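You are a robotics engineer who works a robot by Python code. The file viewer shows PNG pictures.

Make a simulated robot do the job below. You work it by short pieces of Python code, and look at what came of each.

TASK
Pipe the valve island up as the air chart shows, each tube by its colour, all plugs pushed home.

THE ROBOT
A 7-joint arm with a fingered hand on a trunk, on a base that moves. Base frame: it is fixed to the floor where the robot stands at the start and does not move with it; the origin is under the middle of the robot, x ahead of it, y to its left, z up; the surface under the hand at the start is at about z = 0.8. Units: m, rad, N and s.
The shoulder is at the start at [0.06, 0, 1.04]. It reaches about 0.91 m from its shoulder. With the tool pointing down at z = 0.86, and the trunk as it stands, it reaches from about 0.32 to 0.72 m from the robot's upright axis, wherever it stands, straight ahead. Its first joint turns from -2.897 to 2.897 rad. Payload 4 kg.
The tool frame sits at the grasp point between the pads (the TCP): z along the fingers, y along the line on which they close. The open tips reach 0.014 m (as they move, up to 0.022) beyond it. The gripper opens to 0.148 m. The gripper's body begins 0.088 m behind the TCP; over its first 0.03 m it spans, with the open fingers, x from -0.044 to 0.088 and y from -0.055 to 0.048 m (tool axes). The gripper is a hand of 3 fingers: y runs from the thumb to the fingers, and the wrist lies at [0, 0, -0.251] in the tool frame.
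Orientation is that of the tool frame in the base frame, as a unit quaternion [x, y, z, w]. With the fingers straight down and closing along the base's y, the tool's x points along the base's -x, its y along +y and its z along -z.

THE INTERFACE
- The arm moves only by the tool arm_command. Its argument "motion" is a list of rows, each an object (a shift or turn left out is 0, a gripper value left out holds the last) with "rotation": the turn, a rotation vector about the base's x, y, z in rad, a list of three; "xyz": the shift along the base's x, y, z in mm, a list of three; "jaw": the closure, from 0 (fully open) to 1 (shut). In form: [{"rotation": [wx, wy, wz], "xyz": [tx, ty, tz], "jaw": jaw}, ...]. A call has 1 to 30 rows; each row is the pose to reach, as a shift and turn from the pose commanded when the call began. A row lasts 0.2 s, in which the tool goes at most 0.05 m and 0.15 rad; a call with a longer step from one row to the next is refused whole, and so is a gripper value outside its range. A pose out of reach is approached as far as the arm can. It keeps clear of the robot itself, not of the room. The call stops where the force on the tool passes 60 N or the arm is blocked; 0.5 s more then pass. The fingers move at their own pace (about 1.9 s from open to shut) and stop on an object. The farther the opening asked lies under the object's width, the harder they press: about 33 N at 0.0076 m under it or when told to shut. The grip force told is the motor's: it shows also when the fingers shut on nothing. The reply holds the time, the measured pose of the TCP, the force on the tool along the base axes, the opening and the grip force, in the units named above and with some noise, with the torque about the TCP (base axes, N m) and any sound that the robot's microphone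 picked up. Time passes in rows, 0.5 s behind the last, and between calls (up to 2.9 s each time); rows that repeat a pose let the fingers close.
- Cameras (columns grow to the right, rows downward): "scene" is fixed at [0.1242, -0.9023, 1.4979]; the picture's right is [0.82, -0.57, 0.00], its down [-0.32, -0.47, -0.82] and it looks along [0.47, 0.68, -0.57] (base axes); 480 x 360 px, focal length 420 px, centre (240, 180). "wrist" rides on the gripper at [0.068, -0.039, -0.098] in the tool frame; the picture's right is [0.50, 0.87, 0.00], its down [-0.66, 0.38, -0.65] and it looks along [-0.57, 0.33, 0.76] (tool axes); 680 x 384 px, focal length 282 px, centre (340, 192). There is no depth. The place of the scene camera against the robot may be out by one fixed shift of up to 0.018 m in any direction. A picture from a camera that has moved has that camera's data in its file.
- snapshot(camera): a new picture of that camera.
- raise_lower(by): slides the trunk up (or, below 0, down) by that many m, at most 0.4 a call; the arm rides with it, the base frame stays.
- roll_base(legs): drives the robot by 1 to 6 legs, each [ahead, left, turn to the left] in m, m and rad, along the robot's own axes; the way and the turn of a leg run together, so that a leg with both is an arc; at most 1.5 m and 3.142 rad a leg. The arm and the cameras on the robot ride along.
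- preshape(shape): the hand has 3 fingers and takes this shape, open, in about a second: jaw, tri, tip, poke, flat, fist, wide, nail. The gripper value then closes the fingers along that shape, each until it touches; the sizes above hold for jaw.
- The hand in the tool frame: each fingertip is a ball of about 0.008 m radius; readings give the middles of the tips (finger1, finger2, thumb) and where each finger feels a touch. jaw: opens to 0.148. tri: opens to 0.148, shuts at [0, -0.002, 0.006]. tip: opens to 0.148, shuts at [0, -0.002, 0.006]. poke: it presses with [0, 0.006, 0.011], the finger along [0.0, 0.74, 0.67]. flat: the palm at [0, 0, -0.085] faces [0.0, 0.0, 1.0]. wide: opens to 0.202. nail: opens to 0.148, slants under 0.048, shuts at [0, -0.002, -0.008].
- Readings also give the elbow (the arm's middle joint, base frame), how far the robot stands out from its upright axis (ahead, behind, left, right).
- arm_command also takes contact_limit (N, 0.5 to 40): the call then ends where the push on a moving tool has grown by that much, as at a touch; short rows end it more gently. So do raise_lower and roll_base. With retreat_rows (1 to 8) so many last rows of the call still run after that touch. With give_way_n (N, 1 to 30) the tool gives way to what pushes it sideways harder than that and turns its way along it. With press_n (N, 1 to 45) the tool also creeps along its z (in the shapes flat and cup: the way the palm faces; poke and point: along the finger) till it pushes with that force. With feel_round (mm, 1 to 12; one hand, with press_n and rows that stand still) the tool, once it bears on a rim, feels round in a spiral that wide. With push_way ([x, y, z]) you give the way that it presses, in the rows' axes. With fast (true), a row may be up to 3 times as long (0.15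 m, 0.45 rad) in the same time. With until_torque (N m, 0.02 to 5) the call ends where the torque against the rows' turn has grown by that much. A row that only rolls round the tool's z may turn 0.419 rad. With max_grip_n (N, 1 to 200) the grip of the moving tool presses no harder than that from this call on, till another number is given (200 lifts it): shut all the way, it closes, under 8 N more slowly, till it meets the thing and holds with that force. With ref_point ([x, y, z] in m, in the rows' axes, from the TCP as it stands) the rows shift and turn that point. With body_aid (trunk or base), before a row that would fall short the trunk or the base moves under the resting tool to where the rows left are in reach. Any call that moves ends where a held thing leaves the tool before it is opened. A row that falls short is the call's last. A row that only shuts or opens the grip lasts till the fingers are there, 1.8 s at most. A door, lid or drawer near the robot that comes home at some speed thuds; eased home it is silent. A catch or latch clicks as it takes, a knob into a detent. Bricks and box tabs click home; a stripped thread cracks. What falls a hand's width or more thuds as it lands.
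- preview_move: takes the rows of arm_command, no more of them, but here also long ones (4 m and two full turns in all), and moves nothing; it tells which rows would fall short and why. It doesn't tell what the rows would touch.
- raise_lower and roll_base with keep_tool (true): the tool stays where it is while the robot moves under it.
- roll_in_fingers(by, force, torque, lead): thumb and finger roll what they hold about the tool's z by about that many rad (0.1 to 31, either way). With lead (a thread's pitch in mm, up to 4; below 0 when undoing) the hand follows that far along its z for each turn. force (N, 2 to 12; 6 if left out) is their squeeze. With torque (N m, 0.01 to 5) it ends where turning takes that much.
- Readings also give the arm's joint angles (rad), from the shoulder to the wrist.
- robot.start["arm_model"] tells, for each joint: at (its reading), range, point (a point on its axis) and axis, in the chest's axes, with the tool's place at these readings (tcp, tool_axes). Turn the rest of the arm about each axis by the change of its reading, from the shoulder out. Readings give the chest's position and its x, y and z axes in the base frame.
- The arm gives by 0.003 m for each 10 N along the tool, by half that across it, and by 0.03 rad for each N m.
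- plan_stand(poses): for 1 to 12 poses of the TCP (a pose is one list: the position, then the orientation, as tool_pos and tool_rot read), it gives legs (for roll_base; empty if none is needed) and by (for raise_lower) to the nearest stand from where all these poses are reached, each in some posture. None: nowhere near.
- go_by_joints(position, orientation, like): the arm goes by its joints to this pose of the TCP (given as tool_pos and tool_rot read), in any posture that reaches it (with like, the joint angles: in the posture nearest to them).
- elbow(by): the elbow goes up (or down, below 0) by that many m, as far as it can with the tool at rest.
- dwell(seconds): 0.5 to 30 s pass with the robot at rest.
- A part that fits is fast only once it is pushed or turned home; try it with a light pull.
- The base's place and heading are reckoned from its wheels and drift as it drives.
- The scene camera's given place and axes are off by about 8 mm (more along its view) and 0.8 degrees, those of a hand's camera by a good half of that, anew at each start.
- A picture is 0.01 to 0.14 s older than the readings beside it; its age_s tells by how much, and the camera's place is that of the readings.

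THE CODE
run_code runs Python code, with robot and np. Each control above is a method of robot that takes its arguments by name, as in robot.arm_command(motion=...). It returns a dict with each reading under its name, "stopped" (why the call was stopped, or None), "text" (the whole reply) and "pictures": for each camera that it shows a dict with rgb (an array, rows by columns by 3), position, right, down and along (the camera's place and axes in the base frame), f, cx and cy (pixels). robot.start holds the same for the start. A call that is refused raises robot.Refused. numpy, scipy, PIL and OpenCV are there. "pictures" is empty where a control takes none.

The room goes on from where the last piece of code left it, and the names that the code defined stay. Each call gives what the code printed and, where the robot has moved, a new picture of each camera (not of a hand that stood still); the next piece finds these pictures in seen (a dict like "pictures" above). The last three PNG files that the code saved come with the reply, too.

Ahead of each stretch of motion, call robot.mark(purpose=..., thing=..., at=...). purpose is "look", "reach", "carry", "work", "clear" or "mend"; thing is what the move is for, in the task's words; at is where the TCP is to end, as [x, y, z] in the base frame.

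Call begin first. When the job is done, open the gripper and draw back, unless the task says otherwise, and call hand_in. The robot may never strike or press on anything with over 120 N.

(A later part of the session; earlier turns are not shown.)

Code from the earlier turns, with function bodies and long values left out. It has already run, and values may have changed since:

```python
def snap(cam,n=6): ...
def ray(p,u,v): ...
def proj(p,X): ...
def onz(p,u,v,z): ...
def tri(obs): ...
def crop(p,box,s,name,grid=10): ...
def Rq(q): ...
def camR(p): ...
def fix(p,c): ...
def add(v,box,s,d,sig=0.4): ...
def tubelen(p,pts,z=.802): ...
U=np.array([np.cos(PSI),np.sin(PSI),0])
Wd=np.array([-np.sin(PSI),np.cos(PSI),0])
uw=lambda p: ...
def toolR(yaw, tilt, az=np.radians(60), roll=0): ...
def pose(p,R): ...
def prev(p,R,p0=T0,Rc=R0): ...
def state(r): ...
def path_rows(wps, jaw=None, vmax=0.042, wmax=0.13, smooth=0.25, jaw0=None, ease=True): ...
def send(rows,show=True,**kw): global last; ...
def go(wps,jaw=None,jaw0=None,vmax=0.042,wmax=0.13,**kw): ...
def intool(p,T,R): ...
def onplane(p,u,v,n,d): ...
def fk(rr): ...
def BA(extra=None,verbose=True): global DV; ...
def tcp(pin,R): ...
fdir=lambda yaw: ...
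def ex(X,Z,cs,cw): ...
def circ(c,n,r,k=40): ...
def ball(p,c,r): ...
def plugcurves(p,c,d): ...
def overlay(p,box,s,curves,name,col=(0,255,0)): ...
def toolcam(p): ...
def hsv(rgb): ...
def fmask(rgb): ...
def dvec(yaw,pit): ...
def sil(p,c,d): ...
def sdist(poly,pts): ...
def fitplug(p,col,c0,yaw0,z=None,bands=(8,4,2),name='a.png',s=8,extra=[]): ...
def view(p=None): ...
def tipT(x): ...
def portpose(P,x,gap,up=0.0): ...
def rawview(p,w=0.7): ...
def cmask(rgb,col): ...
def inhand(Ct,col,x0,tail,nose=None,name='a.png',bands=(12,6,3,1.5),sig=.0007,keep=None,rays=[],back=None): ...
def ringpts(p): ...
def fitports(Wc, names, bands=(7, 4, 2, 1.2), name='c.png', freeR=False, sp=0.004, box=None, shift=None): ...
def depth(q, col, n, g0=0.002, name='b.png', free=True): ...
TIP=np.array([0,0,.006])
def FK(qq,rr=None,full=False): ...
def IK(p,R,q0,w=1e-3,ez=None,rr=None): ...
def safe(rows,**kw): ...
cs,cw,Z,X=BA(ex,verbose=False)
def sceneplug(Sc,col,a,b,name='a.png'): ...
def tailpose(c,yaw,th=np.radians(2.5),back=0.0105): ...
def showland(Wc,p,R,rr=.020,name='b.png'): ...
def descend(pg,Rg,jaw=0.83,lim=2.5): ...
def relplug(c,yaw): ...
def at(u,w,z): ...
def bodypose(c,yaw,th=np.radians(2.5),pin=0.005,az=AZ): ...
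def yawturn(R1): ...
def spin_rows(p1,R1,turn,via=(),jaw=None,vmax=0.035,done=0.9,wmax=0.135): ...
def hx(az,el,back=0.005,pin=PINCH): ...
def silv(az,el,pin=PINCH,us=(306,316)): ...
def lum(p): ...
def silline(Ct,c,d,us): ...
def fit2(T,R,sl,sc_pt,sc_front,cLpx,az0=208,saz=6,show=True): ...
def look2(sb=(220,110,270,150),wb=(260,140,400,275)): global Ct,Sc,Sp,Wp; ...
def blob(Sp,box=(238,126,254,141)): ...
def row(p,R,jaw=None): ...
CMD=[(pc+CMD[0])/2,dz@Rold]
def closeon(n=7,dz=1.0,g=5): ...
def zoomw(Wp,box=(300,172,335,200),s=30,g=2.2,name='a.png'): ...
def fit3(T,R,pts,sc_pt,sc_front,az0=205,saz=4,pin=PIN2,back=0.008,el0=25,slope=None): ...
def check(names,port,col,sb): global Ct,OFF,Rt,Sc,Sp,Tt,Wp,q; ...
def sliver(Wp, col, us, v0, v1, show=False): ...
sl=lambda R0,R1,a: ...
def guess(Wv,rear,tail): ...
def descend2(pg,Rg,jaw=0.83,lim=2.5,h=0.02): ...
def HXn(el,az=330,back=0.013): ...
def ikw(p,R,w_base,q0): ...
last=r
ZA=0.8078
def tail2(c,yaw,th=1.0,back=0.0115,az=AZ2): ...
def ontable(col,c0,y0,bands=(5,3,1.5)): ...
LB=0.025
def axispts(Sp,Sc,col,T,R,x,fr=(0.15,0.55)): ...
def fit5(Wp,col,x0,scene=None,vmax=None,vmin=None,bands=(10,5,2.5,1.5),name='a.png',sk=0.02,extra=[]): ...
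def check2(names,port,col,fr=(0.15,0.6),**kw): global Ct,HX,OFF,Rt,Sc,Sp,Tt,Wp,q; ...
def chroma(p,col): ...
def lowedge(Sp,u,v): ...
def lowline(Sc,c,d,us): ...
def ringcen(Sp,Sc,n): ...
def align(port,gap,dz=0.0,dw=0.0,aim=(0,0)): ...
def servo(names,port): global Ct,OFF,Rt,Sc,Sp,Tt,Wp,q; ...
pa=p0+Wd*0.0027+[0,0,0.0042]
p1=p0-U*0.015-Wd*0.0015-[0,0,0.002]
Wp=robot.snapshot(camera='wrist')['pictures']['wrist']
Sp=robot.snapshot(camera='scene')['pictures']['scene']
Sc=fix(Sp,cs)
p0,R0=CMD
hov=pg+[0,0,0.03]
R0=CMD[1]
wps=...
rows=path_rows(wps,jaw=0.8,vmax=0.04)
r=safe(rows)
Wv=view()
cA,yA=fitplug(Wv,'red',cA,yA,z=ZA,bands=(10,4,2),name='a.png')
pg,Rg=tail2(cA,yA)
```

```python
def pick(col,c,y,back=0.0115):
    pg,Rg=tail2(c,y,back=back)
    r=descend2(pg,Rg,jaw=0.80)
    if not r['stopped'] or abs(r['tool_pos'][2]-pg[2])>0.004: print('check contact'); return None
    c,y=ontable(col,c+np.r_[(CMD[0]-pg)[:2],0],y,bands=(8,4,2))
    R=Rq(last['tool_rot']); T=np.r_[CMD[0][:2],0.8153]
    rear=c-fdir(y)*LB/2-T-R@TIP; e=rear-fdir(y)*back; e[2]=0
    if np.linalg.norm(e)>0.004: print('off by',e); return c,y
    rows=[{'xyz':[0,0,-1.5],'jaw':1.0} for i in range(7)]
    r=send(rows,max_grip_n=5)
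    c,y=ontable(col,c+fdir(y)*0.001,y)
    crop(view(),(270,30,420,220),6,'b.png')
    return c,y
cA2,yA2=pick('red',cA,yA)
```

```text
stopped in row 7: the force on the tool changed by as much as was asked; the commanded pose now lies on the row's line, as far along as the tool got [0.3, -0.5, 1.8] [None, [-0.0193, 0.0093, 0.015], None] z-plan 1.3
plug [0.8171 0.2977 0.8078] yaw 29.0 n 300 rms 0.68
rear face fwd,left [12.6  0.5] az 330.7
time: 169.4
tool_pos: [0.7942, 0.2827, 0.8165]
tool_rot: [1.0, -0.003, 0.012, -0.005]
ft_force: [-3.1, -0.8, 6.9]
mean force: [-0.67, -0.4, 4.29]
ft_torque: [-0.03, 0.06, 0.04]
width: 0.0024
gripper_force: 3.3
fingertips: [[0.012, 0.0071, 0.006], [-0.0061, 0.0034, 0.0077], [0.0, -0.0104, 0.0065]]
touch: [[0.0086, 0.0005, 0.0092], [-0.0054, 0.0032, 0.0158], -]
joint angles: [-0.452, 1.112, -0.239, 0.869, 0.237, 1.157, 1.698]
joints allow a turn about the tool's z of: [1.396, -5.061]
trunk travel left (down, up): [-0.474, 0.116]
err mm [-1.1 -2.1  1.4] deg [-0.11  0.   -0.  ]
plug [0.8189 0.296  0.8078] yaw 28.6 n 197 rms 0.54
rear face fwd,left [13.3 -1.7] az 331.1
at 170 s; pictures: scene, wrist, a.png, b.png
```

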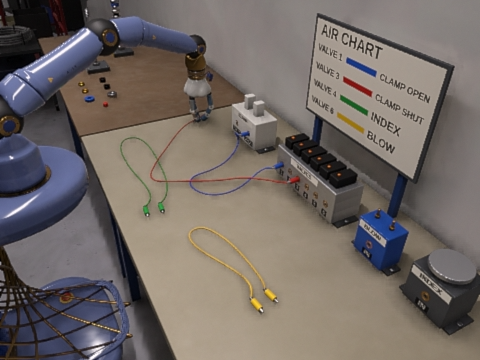

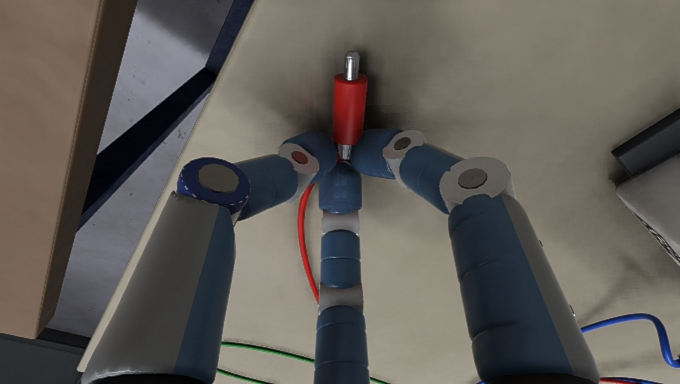

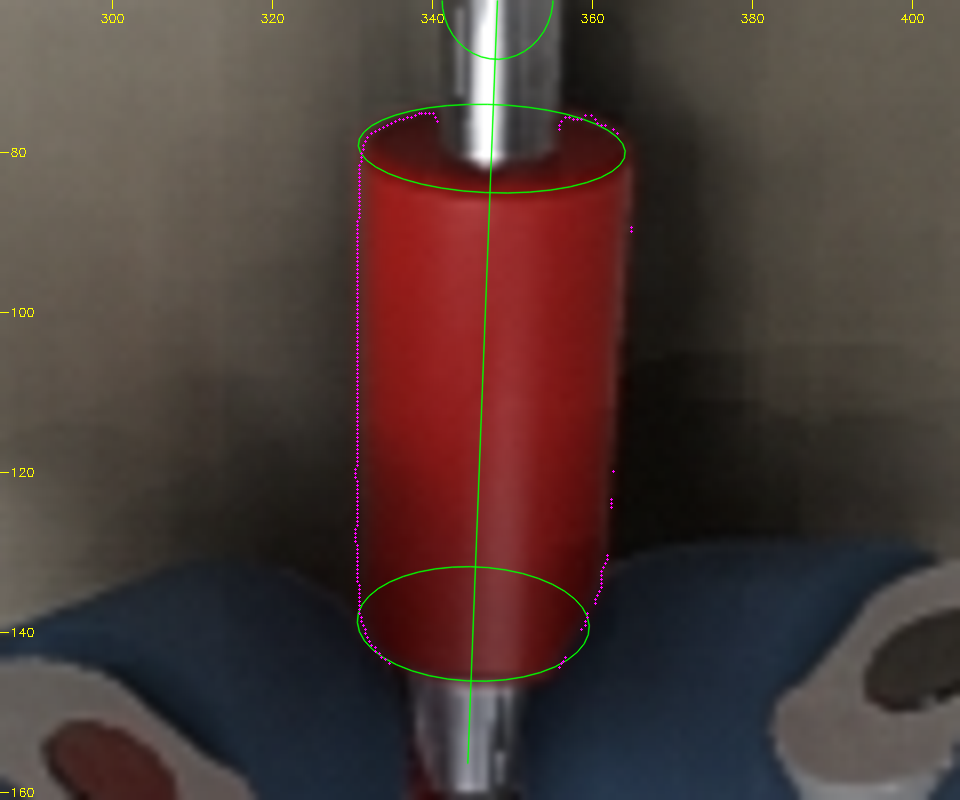

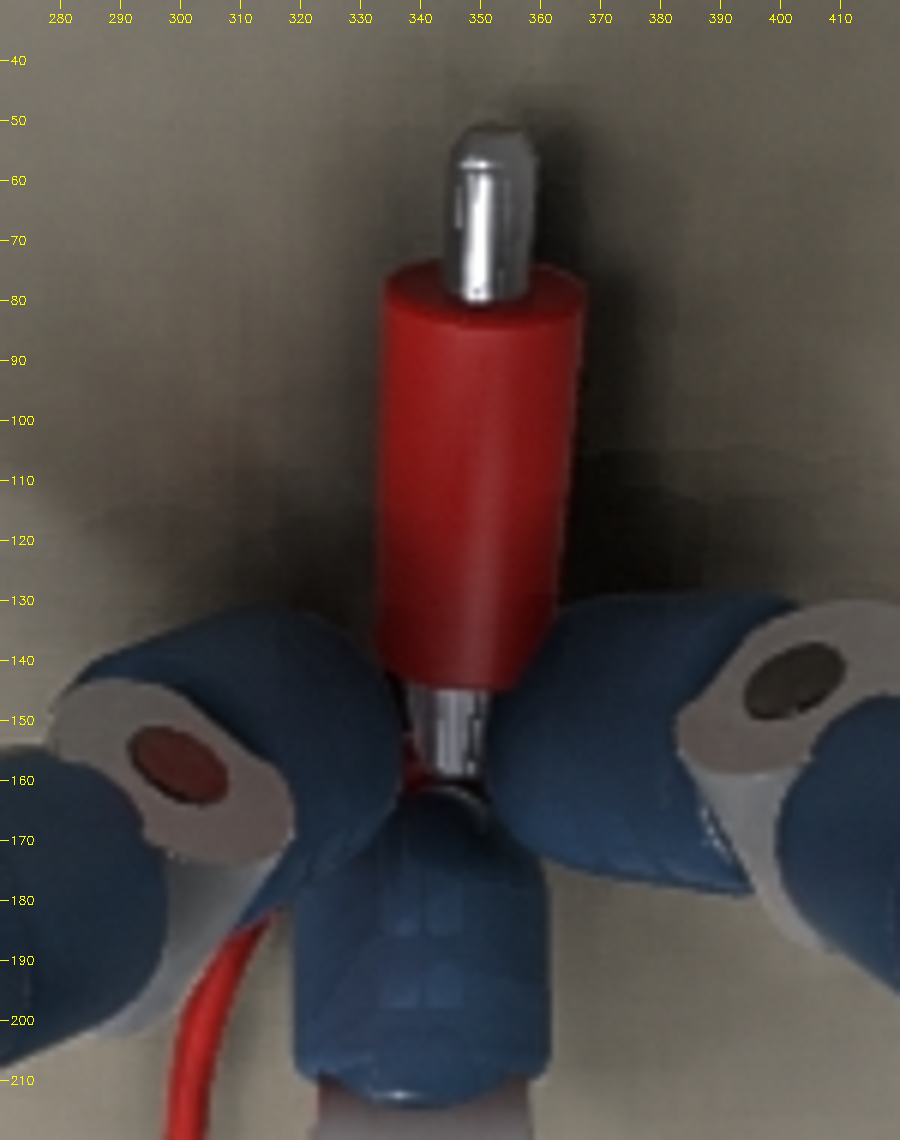

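```python
HX=HXn(24,az=328,back=0.013)
pv,Rv=portpose(X['cL'],HX,0.028); pv=pv+[0,0,0.003]
robot.mark(purpose='carry',thing='red tube plug to clamp SHUT port',at=[float(v) for v in pv])
p0,R0=CMD
def carry(wps,vmax=0.028,g=6):
    p0,R0=CMD
    pre=[row(p0,R0,1.0),row(p0+[0,0,0.003],R0,1.0),row(p0+[0,0,0.009],R0,1.0)]
    CMD[0]=p0+[0,0,0.009]
    rows=path_rows(wps,jaw=1.0,vmax=vmax); CMD[0]=p0
    for r_ in rows: r_['xyz'][2]+=9.0
    print(len(rows)+3)
    return safe(pre+rows,max_grip_n=g)
r=carry([(at(0.738,0.37,0.855),sl(R0,Rv,0.2)),(at(0.728,0.27,0.865),sl(R0,Rv,0.85)),(pv,Rv)])
look2(sb=(200,100,260,145),wb=(270,0,410,180))
```

```text
12
time: 172.4
tool_pos: [0.7643, 0.1291, 0.8558]
tool_rot: [0.919, -0.334, 0.205, -0.042]
ft_force: [-0.1, -0.1, -0.1]
ft_torque: [-0.01, 0.0, 0.01]
width: 0.0011
gripper_force: 3.1
fingertips: [[0.008, 0.005, 0.0059], [-0.0044, 0.0032, 0.0061], [0.0, -0.0104, 0.0065]]
touch: [[0.0056, 0.0011, 0.0087], -, -]
joint angles: [-0.414, 0.681, -0.38, 1.702, 0.426, 0.403, 1.939]
joints allow a turn about the tool's z of: [1.571, -6.109]
trunk travel left (down, up): [-0.474, 0.116]
err mm [-1.9  1.1 -2.5] deg [-0.2  -0.13 -0.29]
at 172 s; pictures: scene, wrist, a.png, b.png
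```

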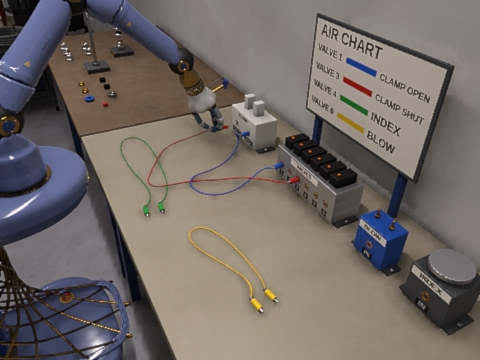

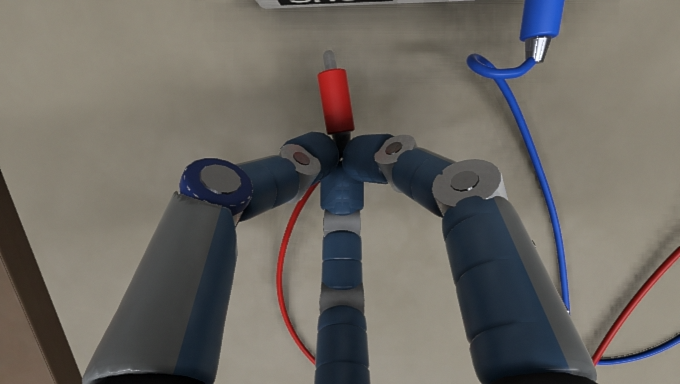

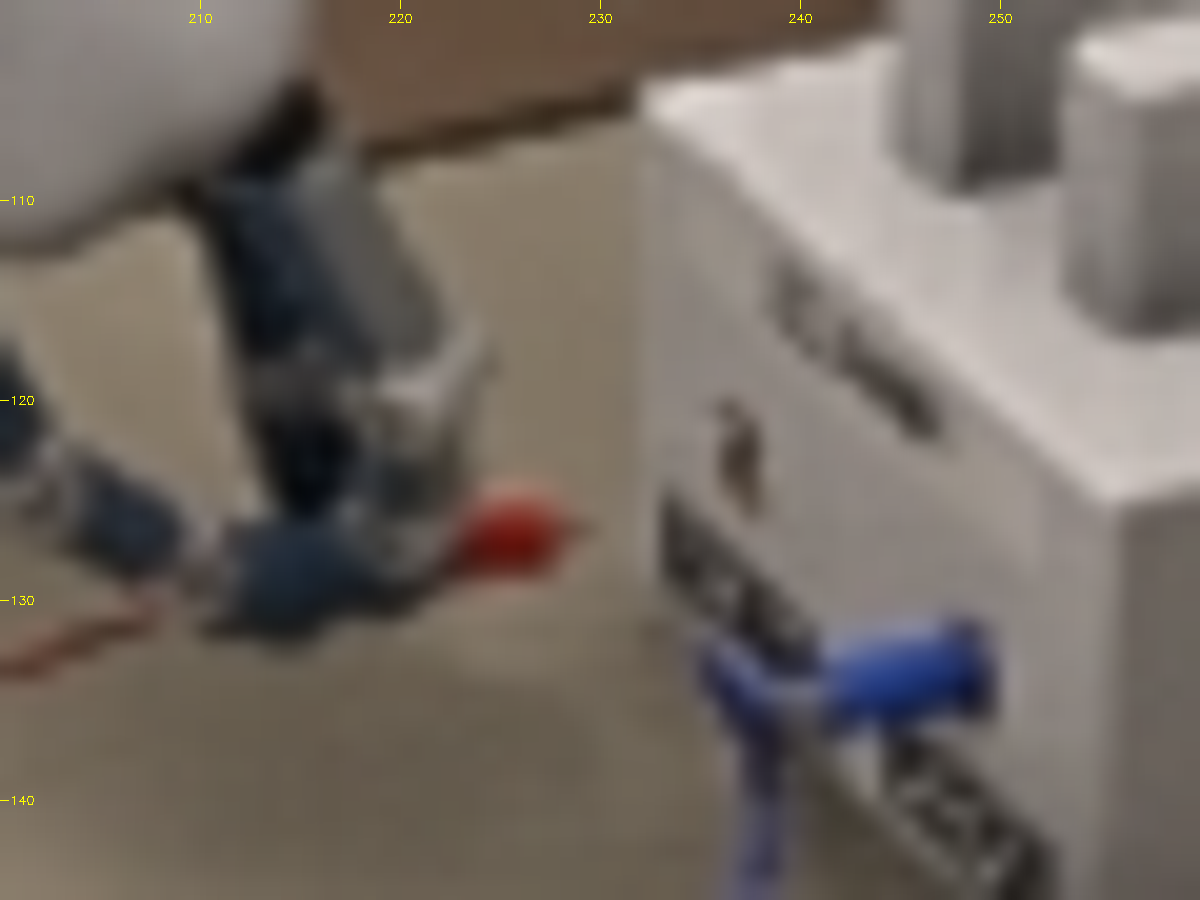

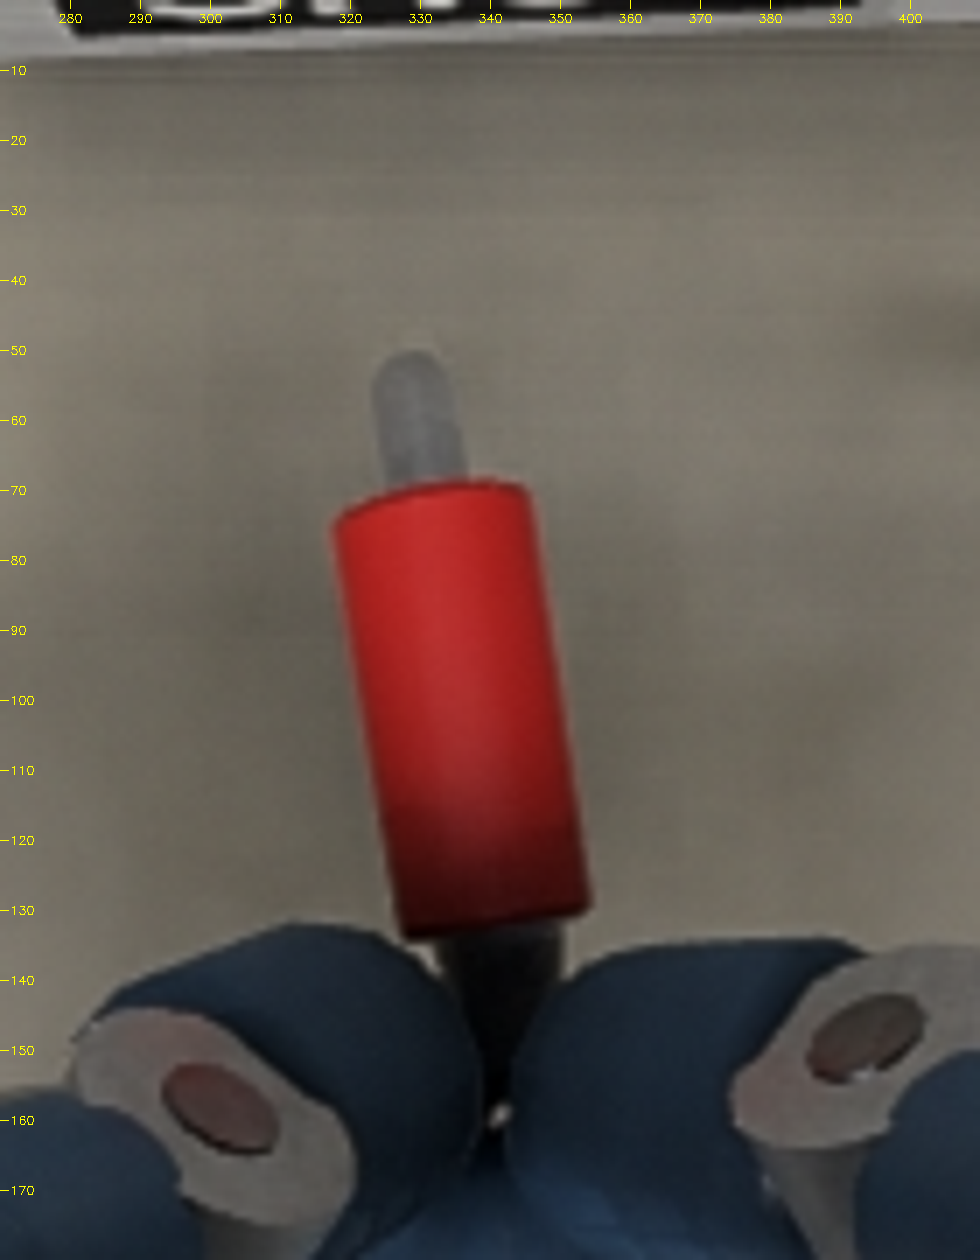

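```python
def stempts(Sp,Sc,T,R,x,show=True,rng=(0.0035,0.0082)):
    c=T+R@x[:3]; d=R@dvec(x[3],x[4]); a=proj(Sc,c+d*(LB/2+rng[0])); b=proj(Sc,c+d*(LB/2+rng[1])); L=lum(Sp); out=[]
    for u in range(int(np.ceil(a[0]-0.5)),int(np.floor(b[0]-0.5))+1):
        v=a[1]+(u+0.5-a[0])*(b[1]-a[1])/(b[0]-a[0]); vs=np.arange(int(v)-3,int(v)+4); col=L[vs,u]
        bg=np.interp(vs,[vs[0],vs[-1]],[col[0],col[-1]]); w=np.clip(bg-col-2,0,None)
        if show: print('stem col',u,'rows',vs[0],np.round(col).astype(int),'pred',round(v,2),'meas',round(float((w*(vs+0.5)).sum()/max(w.sum(),1e-6)),2))
        if w.max()>10: out.append((u+0.5,float((w*(vs+0.5)).sum()/w.sum())))
    return np.array(out).reshape(-1,2)
OFF=at(0.001,-0.001,0.002); Tt,Rt=CMD[0]-OFF,Rq(last['tool_rot'])
x=fit5(Wp,'red',HXn(29,az=322,back=0.014))
sp=stempts(Sp,Sc,Tt,Rt,x); ap=axispts(Sp,Sc,'red',Tt,Rt,x,(0.1,0.45)); print(ap)
HX=fit5(Wp,'red',x,scene=(Sc,Tt,Rt,np.vstack([ap,sp,sp])-[0,0.3]),bands=(2.5,1.5))
print(np.round(uw(Tt+Rt@tipT(HX)-X['cL'])*1000,1),uw(Rt@dvec(HX[3],HX[4])))
p1,R1=align('cL',0.007,dz=0.0005,aim=(0,2))
r=safe(path_rows([(p1,R1)],vmax=0.01,wmax=0.06),show=False); print(r['ft_force'],r['gripper_force'])
t=servo(['cL','cR'],'cL')
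x=fit5(Wp,'red',HX,name='a.png',bands=(5,2.5,1.5)); sp=stempts(Sp,Sc,Tt,Rt,HX)
```

```text
rear fwd,left,z [13.3  0.3 15.3] az,el [319.2  28.5] k 1.001 tip sd [0.2 0.2 3. ] cost 2.3 n 296
stem col 228 rows 122 [121 118 119 113  84 101 117] pred 125.53 meas 126.71
[[224.5    127.1992]
 [225.5    127.0466]]
rear fwd,left,z [12.7  0.4 16.5] az,el [318.9  31.3] k 1.016 tip sd [0.2 0.2 0.7] cost 3.5 n 299
[-26.7   5.4  -8.9] [ 0.9831  0.1293 -0.13  ]
[-0.2, -0.5, 0.0] 2.7
cam shift uwz [ 0.  -1.3  2.1] turn [-0.01 -0.27 -0.31] R 9.3 sd [0.5 0.5 0.4] n {'cL': 184, 'cR': 55} cost 8.8
tip-port uwz mm [-6.2 -1.1  2.7] dir [ 0.999 -0.     0.038] OFF [ 0.2  0.1 -0. ]
rear fwd,left,z [13.7  0.5 14. ] az,el [318.   33.9] k 1.0 tip sd [0.1 0.3 3. ] cost 1.9 n 296
stem col 234 rows 119 [112 115 116 111  75  80  85] pred 122.94 meas 123.8
at 174 s; pictures: scene, wrist, b.png, c.png, a.png
```

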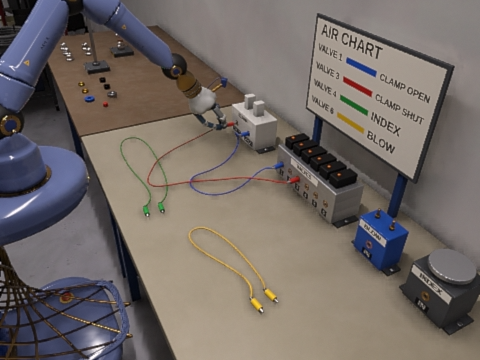

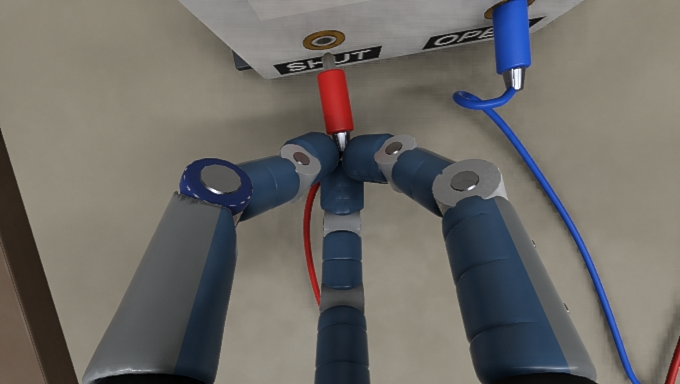

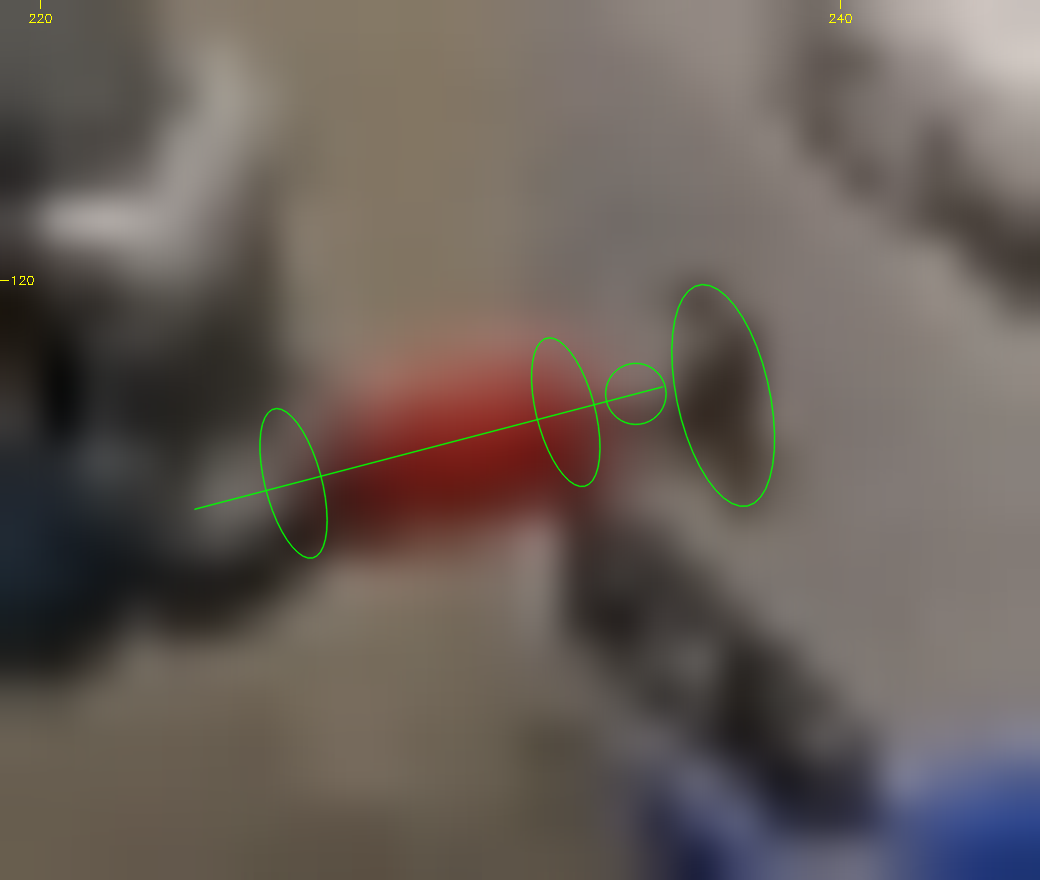

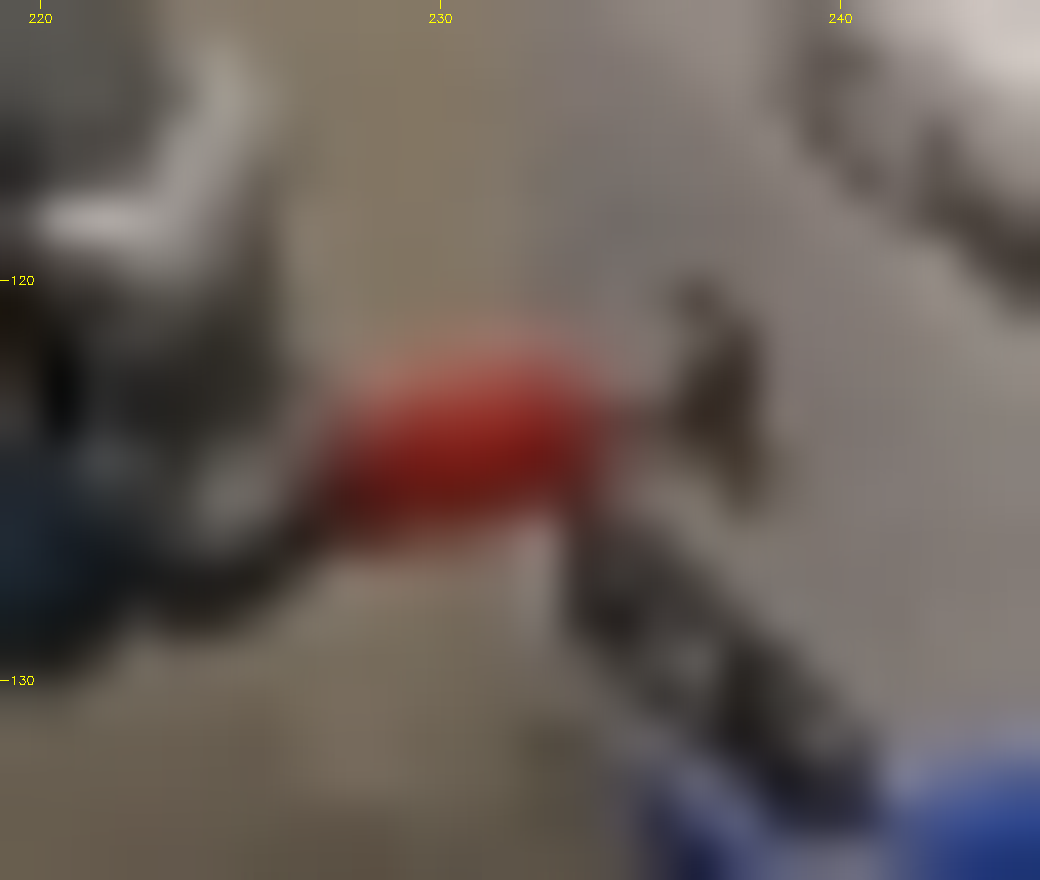

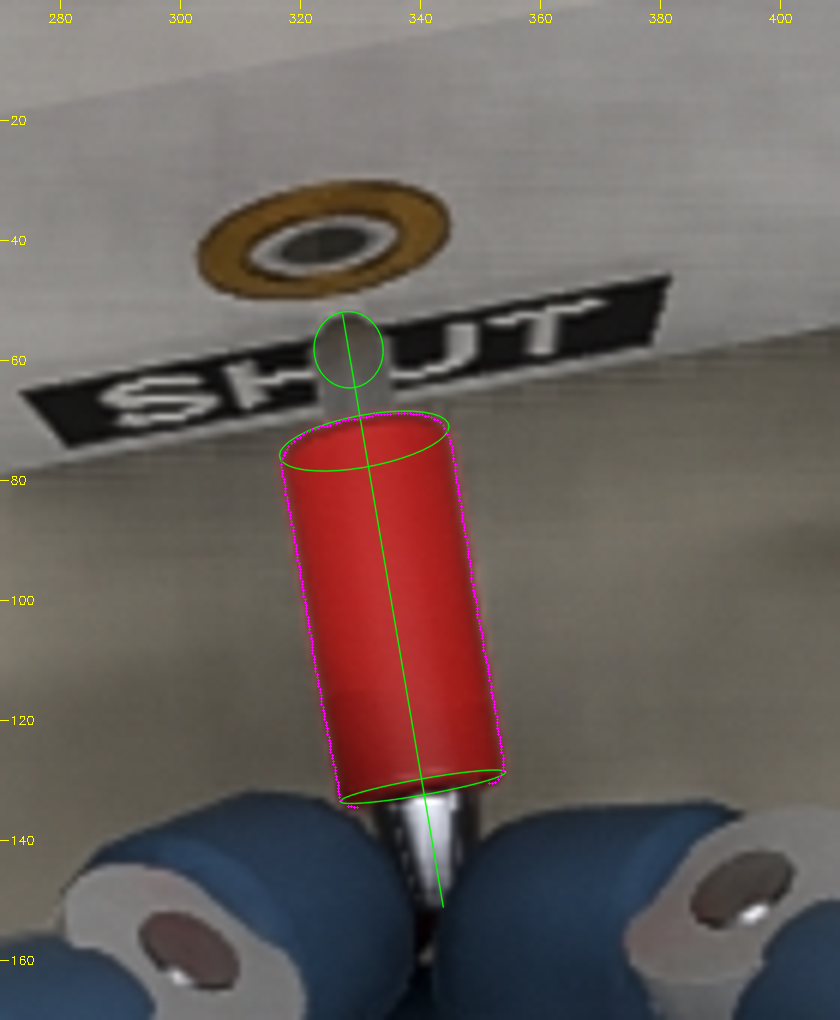

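```python
L=lum(Sp); print(np.arange(229,239))
for v in range(120,128): print(v,np.round(L[v,229:239]).astype(int))
ap=axispts(Sp,Sc,'red',Tt,Rt,HX,(0.15,0.6)); print(ap)
HX=fit5(Wp,'red',x,scene=(Sc,Tt,Rt,np.vstack([ap,[[235.0,123.55]]*3])-[0,0.2]),bands=(2.5,1.5))
t=uw(Tt+Rt@tipT(HX)-X['cL']); print(np.round(t*1000,1),uw(Rt@dvec(HX[3],HX[4])))
```

```text
[229 230 231 232 233 234 235 236 237 238]
120 [119 118 118 111 110 115 104  79 105 120]
121 [121 122 122 116 114 116 114  87  70 114]
122 [114 108 102  94 101 111 104  59  53 111]
123 [ 81  78  74  66  69  75  72  46  57 112]
124 [54 56 53 49 56 80 89 76 61 97]
125 [ 50  51  57  64  54  85 110 113  82 103]
126 [ 79  85  99 116  57  62  79 113 115 118]
127 [113 110 113 119  54  54  55  77 112 119]
[[229.5    124.6112]
 [230.5    124.4571]
 [231.5    124.2512]]
rear fwd,left,z [12.7  0.5 16.5] az,el [317.9  35.2] k 1.02 tip sd [0.1 0.2 0.7] cost 2.6 n 296
[-6.2 -0.6  0.4] [ 0.9995  0.0094 -0.03  ]
at 174 s; pictures: a.png
```

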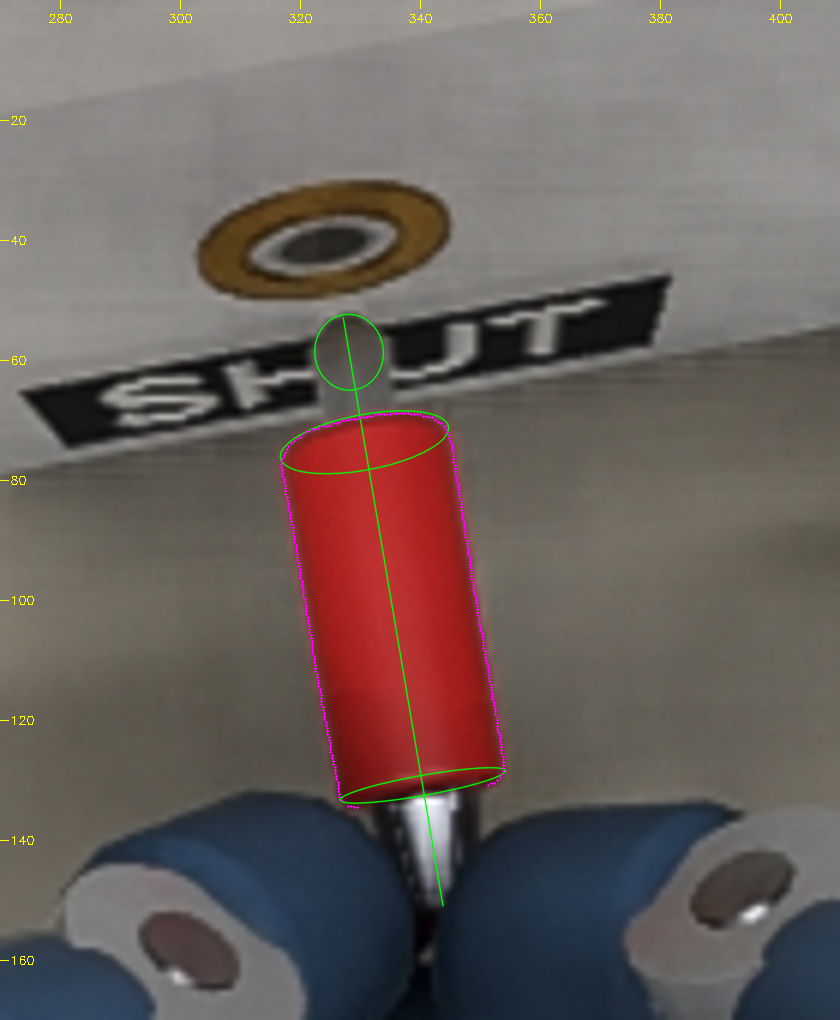

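```python
def enter(t,thing,dz=0.0003,depth=0.0045,lim=4):
    p0,R0=CMD
    pa=p0+U*(-t[0]-0.0025)-Wd*t[1]+[0,0,-t[2]+dz]; p1=pa+U*(0.0025+depth)
    robot.mark(purpose='work',thing=thing,at=[float(v) for v in p1])
    return safe(path_rows([(pa,R0),(p1,R0)],vmax=0.0025,ease=False),contact_limit=lim)
r=enter(t,'push red plug into clamp SHUT port',dz=0.0004)
t=servo(['cL','cR'],'cL')
crop(Wp,(285,25,375,165),8,'b.png')
```

```text
time: 176.0
tool_pos: [0.7944, 0.1274, 0.8571]
tool_rot: [0.877, -0.385, 0.283, -0.049]
ft_force: [-2.9, 0.3, 0.2]
ft_torque: [0.0, 0.03, -0.03]
width: 0.0
gripper_force: 6.1
fingertips: [[0.0066, 0.0056, 0.0054], [-0.0044, 0.0032, 0.0061], [0.0006, -0.0102, 0.0074]]
touch: [[0.0045, 0.0024, 0.0092], -, -]
joint angles: [-0.492, 0.717, -0.438, 1.728, 0.489, 0.202, 2.049]
joints allow a turn about the tool's z of: [1.571, -6.283]
trunk travel left (down, up): [-0.474, 0.116]
stopped in row 5: the force on the tool changed by as much as was asked; the commanded pose now lies on the row's line, as far along as the tool got
err mm [0. 0. 0.] deg [0. 0. 0.]
cam shift uwz [-1.9 -0.9  0.6] turn [-0.02 -0.2  -0.27] R 9.3 sd [0.5 0.5 0.4] n {'cL': 158, 'cR': 84} cost 8.1
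tip-port uwz mm [ 2.4  0.4 -1.1] dir [ 0.999  0.009 -0.033] OFF [ 1.6  0.9 -0.6]
at 176 s; pictures: scene, wrist, a.png, c.png, b.png
```

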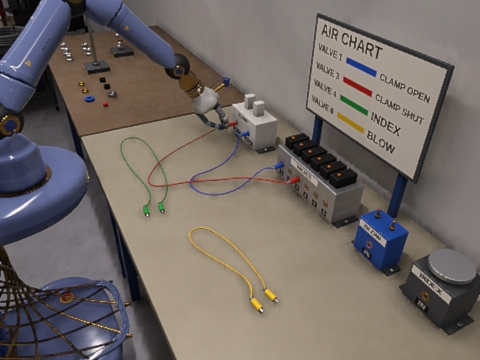

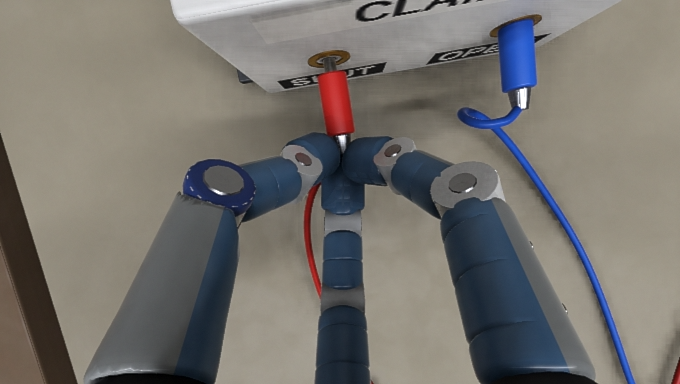

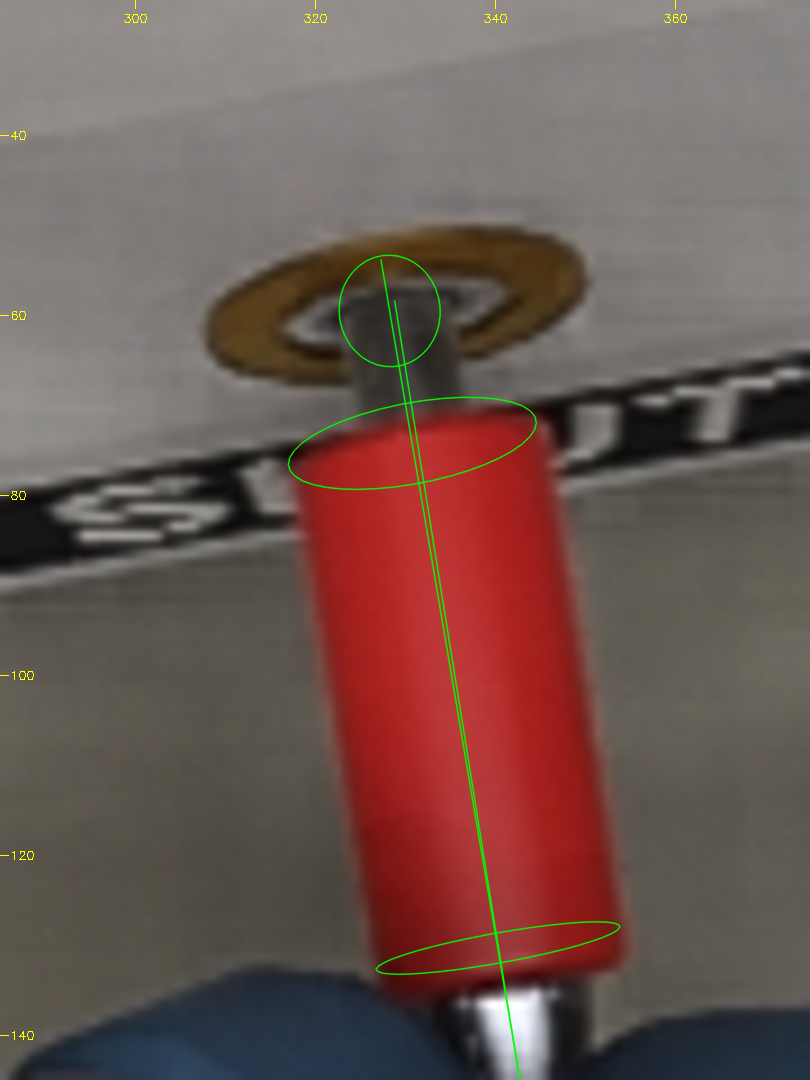

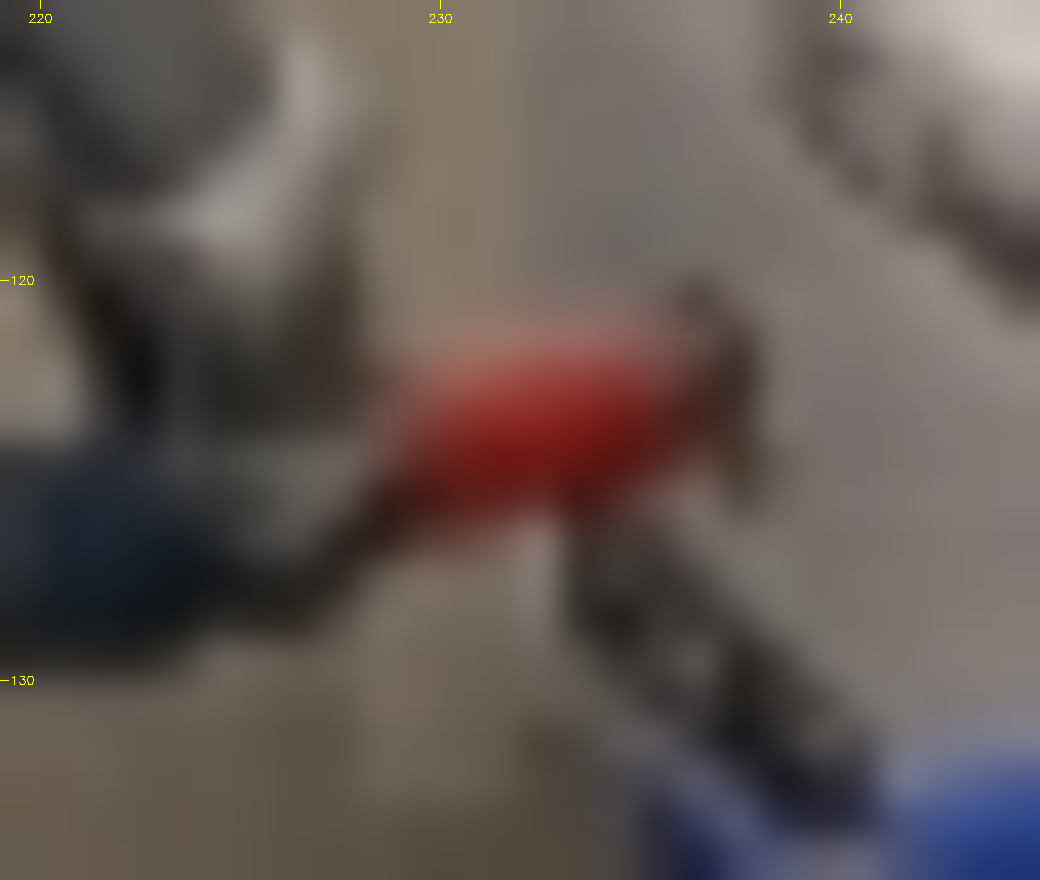

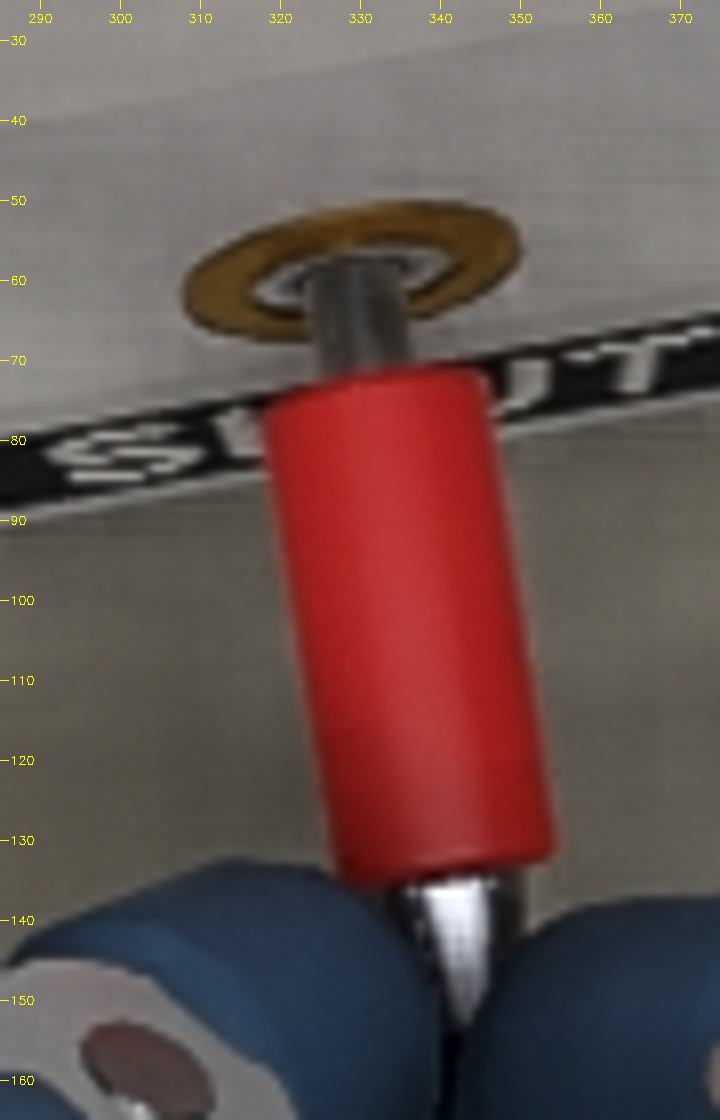

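```python
def pushon(dist,thing,lim=19,dw=0.001,dz=0.0015):
    p0,R0=CMD
    p1=p0+U*dist+Wd*dw+[0,0,dz]
    robot.mark(purpose='work',thing=thing,at=[float(v) for v in p1])
    r=safe(path_rows([(p1,R0)],jaw=1.0,vmax=0.003,ease=False),contact_limit=lim,show=False)
    print(r['time'],r['stopped'],'| heard',r.get('heard'),'| F uwz',np.round(uw(np.array(r['ft_force'])),1),'grip',r['gripper_force'])
    Wp=robot.snapshot(camera='wrist')['pictures']['wrist']; crop(Wp,(285,25,395,205),6,'b.png')
    return r
r=pushon(0.018,'push red plug home in clamp SHUT port')
```

```text
177.8 None | heard snap | F uwz [-16.5   1.1   0.6] grip 6.0
at 178 s; pictures: scene, wrist, b.png
```

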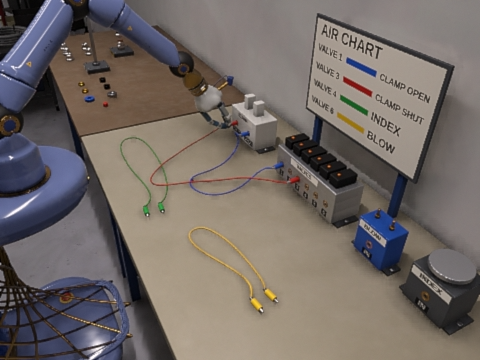

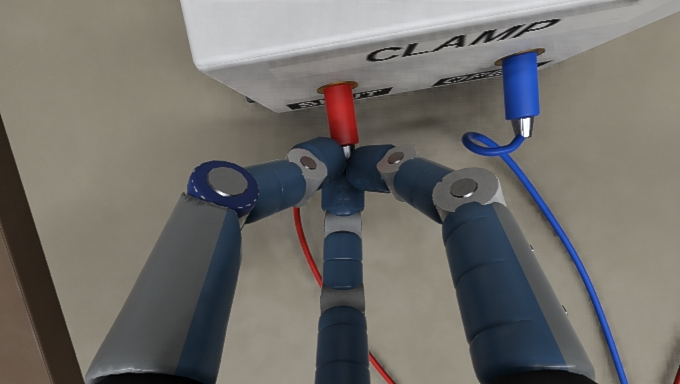

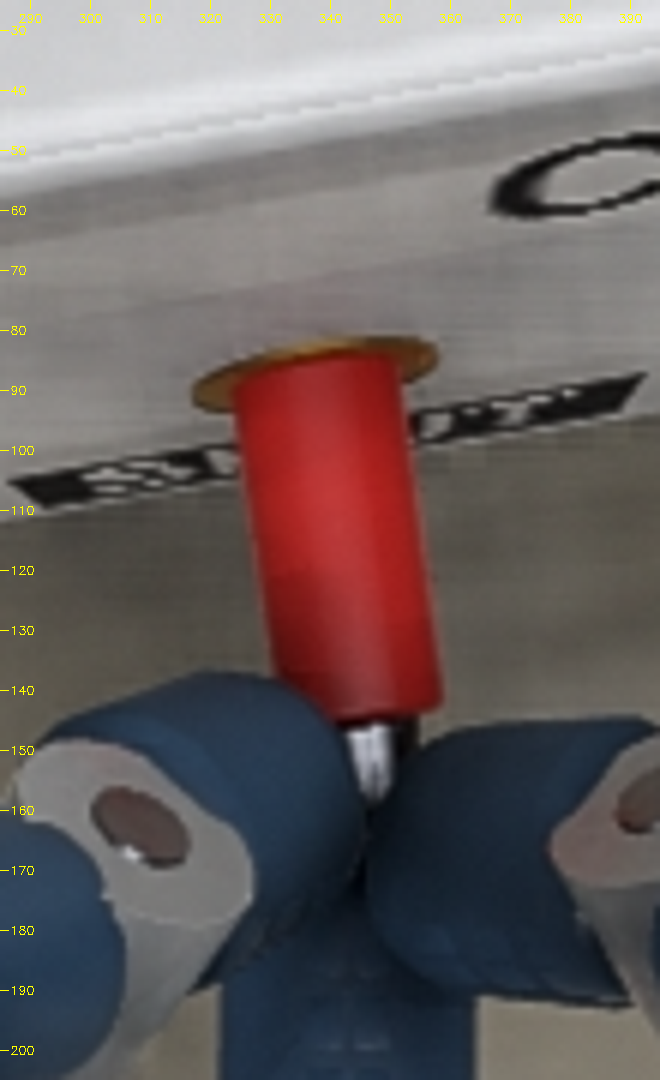

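```python
def pulltest(thing,dist=0.015):
    p0,R0=CMD
    p1=p0-U*dist-Wd*0.001-[0,0,0.0015]
    robot.mark(purpose='work',thing='light pull on '+thing,at=[float(v) for v in p1])
    r=safe(path_rows([(p1,R0)],vmax=0.005,ease=False),show=False)
    print(r['time'],r['stopped'],'| heard',r.get('heard'),'| F uwz',np.round(uw(np.array(r['ft_force'])),1),'grip',r['gripper_force'])
    Wp=robot.snapshot(camera='wrist')['pictures']['wrist']; crop(Wp,(285,25,395,205),5,'b.png')
    return r
r=pulltest('red plug in clamp SHUT port')
Sp=robot.snapshot(camera='scene')['pictures']['scene']; Sc=fix(Sp,cs)
overlay(Sc,(110,130,230,235),9,plugcurves(Sc,X['greenA'],fdir(np.radians(-102)))+plugcurves(Sc,X['greenB'],fdir(np.radians(-102))),'a.png')
```

```text
179.0 None | heard None | F uwz [-0.2 -0.4  0.5] grip 5.2
at 179 s; pictures: scene, wrist, b.png, a.png
```

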